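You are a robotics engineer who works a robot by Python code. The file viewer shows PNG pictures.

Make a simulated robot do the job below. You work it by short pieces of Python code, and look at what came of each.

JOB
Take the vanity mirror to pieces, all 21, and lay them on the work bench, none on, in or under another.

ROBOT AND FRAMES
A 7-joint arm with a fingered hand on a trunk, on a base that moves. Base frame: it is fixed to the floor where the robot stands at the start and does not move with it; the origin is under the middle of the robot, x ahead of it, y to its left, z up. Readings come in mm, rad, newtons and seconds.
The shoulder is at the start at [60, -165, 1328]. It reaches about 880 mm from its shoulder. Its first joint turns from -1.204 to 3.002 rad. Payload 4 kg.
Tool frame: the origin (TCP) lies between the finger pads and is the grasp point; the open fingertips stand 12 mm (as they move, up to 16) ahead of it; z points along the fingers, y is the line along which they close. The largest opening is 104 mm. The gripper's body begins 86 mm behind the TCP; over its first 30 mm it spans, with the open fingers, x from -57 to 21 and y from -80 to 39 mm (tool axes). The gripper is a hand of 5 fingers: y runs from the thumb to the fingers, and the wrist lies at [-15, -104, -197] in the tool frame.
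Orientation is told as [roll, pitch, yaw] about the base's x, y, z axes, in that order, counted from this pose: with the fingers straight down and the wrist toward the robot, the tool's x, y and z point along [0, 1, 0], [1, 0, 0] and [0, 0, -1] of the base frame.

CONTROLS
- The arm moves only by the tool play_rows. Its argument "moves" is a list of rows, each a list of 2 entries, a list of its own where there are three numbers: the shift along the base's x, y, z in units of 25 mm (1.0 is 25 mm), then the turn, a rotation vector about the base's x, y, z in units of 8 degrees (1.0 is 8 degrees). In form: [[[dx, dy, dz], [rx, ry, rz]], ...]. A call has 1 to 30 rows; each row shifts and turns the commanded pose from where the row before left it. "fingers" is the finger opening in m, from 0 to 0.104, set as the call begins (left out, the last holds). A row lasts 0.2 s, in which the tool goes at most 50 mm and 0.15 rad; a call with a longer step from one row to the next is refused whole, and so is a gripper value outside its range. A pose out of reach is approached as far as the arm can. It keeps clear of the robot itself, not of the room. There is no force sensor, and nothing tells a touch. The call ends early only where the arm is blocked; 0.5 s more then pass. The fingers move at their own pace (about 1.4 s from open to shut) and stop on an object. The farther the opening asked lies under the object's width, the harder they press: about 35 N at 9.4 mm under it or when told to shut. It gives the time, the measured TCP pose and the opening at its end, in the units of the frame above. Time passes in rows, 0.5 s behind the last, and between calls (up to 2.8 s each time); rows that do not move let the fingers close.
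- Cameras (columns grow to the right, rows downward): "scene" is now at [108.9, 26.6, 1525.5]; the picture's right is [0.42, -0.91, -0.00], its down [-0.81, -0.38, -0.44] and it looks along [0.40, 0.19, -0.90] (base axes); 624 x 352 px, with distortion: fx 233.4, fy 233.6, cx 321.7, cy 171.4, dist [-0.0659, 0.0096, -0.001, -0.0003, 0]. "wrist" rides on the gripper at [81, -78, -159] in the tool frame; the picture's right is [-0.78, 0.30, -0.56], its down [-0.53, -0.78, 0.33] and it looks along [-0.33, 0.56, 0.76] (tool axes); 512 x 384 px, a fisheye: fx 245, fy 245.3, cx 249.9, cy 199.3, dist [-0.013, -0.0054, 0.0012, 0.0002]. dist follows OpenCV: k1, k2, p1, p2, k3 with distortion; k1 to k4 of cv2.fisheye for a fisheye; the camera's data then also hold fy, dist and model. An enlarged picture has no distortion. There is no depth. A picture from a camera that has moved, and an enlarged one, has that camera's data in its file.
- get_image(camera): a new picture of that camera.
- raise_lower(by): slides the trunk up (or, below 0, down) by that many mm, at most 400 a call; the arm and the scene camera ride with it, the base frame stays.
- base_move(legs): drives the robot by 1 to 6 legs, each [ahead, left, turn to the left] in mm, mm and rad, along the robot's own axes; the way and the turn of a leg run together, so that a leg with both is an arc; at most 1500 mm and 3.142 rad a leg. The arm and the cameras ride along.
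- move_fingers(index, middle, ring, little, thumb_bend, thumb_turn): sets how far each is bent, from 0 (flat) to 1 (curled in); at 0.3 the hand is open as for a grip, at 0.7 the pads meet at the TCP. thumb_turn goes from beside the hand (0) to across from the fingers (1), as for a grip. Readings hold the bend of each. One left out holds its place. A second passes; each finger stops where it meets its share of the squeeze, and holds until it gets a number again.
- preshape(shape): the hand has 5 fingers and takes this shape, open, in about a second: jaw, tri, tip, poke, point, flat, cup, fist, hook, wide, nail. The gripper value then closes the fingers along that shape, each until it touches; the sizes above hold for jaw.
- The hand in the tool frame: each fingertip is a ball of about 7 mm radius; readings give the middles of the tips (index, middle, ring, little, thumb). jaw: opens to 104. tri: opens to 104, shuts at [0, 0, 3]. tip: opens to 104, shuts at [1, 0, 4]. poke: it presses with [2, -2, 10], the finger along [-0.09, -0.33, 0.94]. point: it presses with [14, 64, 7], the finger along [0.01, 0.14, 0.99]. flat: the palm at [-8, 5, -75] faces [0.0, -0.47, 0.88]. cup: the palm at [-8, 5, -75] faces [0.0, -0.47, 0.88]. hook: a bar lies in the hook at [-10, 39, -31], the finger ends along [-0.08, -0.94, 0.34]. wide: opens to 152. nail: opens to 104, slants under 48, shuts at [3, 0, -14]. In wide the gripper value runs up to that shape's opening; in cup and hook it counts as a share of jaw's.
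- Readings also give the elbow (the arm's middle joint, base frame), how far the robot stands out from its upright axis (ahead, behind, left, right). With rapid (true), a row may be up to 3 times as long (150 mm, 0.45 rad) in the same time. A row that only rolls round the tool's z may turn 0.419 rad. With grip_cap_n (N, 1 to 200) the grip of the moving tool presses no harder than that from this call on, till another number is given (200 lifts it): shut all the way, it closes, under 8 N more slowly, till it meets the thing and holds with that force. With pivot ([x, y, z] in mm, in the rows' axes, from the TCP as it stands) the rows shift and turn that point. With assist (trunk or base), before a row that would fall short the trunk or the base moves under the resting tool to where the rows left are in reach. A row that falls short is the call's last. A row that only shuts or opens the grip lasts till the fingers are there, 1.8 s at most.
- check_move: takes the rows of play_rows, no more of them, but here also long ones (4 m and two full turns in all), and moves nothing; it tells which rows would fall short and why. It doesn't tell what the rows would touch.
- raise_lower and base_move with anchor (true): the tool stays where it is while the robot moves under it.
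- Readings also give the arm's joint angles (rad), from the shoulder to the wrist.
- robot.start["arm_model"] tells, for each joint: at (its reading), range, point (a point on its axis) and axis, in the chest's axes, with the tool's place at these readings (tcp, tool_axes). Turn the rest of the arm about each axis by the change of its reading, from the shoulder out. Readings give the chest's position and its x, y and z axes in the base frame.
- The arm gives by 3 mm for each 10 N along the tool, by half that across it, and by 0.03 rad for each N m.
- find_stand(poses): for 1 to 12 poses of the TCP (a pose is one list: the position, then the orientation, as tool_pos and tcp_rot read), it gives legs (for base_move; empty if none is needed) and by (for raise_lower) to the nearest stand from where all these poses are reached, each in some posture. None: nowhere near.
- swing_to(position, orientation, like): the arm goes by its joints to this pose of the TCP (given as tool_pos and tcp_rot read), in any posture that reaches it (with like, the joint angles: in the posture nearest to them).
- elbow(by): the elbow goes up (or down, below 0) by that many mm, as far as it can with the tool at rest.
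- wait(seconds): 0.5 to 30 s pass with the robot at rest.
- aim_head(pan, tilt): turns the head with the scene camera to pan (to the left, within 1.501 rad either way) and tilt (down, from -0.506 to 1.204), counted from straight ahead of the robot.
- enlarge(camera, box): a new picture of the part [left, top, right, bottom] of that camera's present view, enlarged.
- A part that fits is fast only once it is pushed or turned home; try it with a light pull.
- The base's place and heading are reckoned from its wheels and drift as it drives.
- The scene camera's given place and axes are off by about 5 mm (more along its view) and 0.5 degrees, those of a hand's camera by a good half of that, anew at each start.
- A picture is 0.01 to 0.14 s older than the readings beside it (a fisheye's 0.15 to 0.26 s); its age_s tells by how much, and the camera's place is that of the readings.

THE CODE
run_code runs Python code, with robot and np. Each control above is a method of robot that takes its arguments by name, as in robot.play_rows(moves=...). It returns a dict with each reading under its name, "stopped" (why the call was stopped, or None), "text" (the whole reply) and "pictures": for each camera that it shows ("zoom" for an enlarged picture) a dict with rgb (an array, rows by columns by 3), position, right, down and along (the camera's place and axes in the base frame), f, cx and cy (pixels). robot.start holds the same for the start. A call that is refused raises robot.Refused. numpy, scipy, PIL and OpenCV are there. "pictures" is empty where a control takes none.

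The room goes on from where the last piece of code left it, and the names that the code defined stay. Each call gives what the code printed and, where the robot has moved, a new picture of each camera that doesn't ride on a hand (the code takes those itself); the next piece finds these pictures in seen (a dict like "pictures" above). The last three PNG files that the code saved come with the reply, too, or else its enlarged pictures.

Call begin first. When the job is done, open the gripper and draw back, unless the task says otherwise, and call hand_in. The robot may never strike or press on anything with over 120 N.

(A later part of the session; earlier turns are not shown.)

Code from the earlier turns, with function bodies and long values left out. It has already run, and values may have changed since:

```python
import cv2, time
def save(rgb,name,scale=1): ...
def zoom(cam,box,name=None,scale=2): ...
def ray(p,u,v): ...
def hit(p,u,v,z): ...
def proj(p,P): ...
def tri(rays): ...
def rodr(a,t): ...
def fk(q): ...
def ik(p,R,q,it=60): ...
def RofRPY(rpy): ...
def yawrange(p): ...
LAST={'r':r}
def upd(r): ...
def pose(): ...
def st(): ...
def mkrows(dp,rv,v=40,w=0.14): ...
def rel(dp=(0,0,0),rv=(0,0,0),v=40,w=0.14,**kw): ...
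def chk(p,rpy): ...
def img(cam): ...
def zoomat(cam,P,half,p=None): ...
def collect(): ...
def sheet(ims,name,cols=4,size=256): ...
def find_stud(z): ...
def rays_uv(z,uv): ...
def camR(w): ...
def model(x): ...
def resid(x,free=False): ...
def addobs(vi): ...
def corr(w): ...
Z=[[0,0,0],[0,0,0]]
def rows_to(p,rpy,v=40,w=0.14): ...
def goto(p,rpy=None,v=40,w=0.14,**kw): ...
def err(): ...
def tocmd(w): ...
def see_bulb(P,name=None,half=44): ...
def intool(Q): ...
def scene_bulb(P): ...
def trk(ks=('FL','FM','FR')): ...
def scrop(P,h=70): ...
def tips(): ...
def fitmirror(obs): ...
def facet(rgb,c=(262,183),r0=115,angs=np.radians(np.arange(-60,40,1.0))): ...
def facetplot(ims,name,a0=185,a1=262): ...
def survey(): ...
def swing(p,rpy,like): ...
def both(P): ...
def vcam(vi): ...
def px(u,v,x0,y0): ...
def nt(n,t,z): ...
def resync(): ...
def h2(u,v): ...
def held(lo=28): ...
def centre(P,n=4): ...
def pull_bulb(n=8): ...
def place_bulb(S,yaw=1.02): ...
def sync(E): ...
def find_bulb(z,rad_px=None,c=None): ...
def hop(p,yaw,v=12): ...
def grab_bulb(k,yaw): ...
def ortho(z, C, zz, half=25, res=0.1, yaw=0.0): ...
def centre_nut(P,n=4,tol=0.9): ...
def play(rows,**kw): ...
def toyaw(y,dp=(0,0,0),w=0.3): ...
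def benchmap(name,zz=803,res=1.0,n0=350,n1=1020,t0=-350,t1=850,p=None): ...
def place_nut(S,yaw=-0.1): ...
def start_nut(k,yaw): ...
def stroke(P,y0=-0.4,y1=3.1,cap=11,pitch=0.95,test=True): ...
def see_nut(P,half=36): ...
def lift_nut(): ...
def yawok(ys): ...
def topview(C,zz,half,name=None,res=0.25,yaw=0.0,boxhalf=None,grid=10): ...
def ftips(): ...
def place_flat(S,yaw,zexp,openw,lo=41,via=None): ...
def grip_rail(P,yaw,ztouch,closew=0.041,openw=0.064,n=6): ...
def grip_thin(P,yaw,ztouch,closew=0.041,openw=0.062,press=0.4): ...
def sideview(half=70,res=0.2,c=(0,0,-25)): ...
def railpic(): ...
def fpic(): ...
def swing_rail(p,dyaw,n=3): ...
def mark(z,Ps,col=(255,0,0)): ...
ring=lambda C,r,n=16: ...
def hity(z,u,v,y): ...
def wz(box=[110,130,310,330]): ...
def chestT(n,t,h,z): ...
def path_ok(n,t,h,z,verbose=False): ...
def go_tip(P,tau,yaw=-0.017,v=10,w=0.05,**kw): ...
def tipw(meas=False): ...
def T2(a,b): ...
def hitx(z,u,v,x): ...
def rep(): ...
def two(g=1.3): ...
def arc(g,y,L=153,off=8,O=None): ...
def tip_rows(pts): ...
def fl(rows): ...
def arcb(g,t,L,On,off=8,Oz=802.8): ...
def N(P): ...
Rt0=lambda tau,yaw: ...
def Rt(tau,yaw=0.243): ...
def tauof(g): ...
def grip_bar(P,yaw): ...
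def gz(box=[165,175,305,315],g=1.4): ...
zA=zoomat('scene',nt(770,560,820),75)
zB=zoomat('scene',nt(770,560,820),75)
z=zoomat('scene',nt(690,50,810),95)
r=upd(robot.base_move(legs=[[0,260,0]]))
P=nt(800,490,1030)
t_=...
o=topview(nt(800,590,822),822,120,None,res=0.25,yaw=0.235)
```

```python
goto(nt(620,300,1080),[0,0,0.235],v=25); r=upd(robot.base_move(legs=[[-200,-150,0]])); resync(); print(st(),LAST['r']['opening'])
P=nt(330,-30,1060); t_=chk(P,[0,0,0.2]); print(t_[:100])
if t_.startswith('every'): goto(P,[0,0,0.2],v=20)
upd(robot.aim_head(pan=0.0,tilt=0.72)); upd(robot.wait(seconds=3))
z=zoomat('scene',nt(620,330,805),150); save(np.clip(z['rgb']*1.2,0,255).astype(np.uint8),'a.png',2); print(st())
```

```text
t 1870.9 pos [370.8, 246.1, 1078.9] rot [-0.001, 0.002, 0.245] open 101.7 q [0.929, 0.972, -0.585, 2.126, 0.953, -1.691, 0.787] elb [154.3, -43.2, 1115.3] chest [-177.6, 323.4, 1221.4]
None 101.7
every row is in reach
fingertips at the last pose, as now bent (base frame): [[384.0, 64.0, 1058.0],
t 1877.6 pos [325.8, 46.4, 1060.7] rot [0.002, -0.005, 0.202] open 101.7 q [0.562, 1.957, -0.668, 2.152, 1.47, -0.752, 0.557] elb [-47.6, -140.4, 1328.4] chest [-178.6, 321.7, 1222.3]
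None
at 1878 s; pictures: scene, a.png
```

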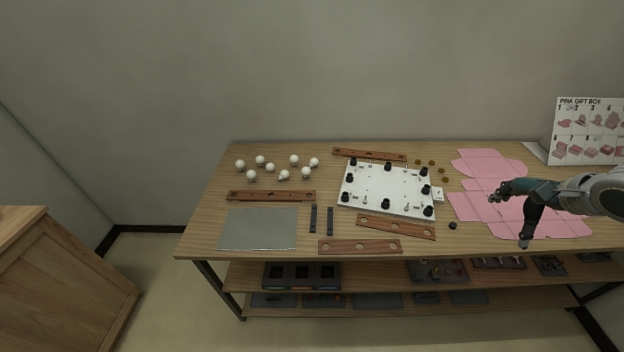

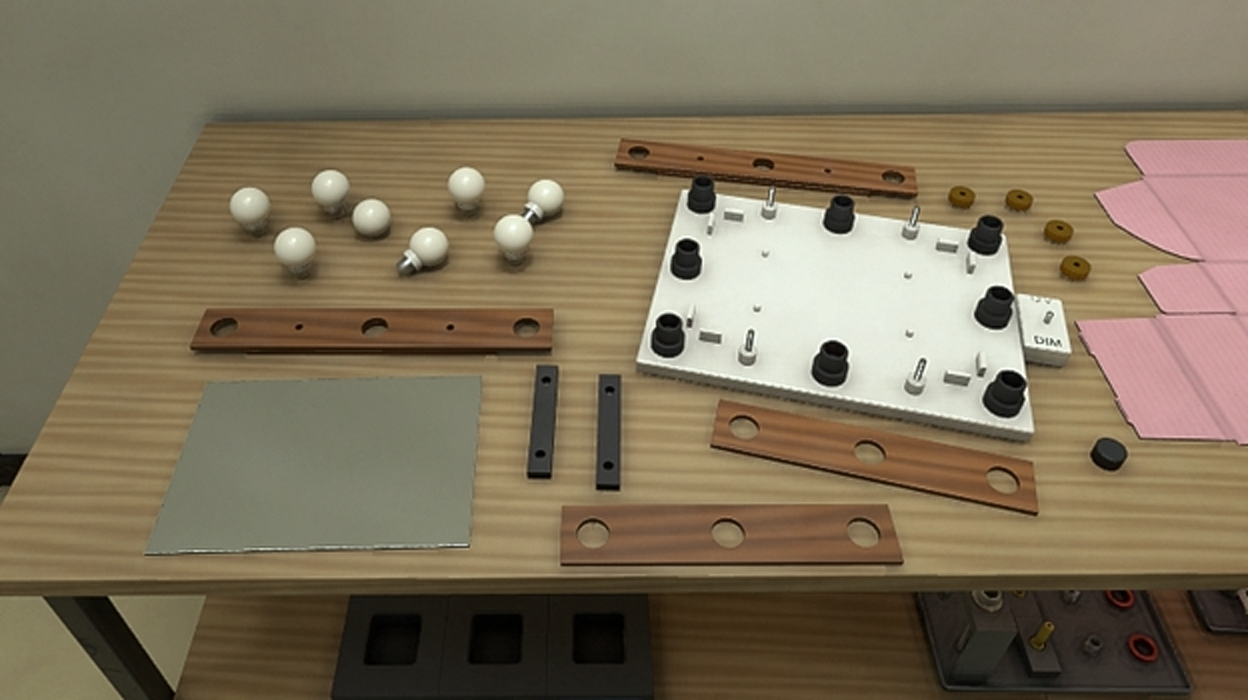

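Request:
hand_in()

```text
Handed in.
```

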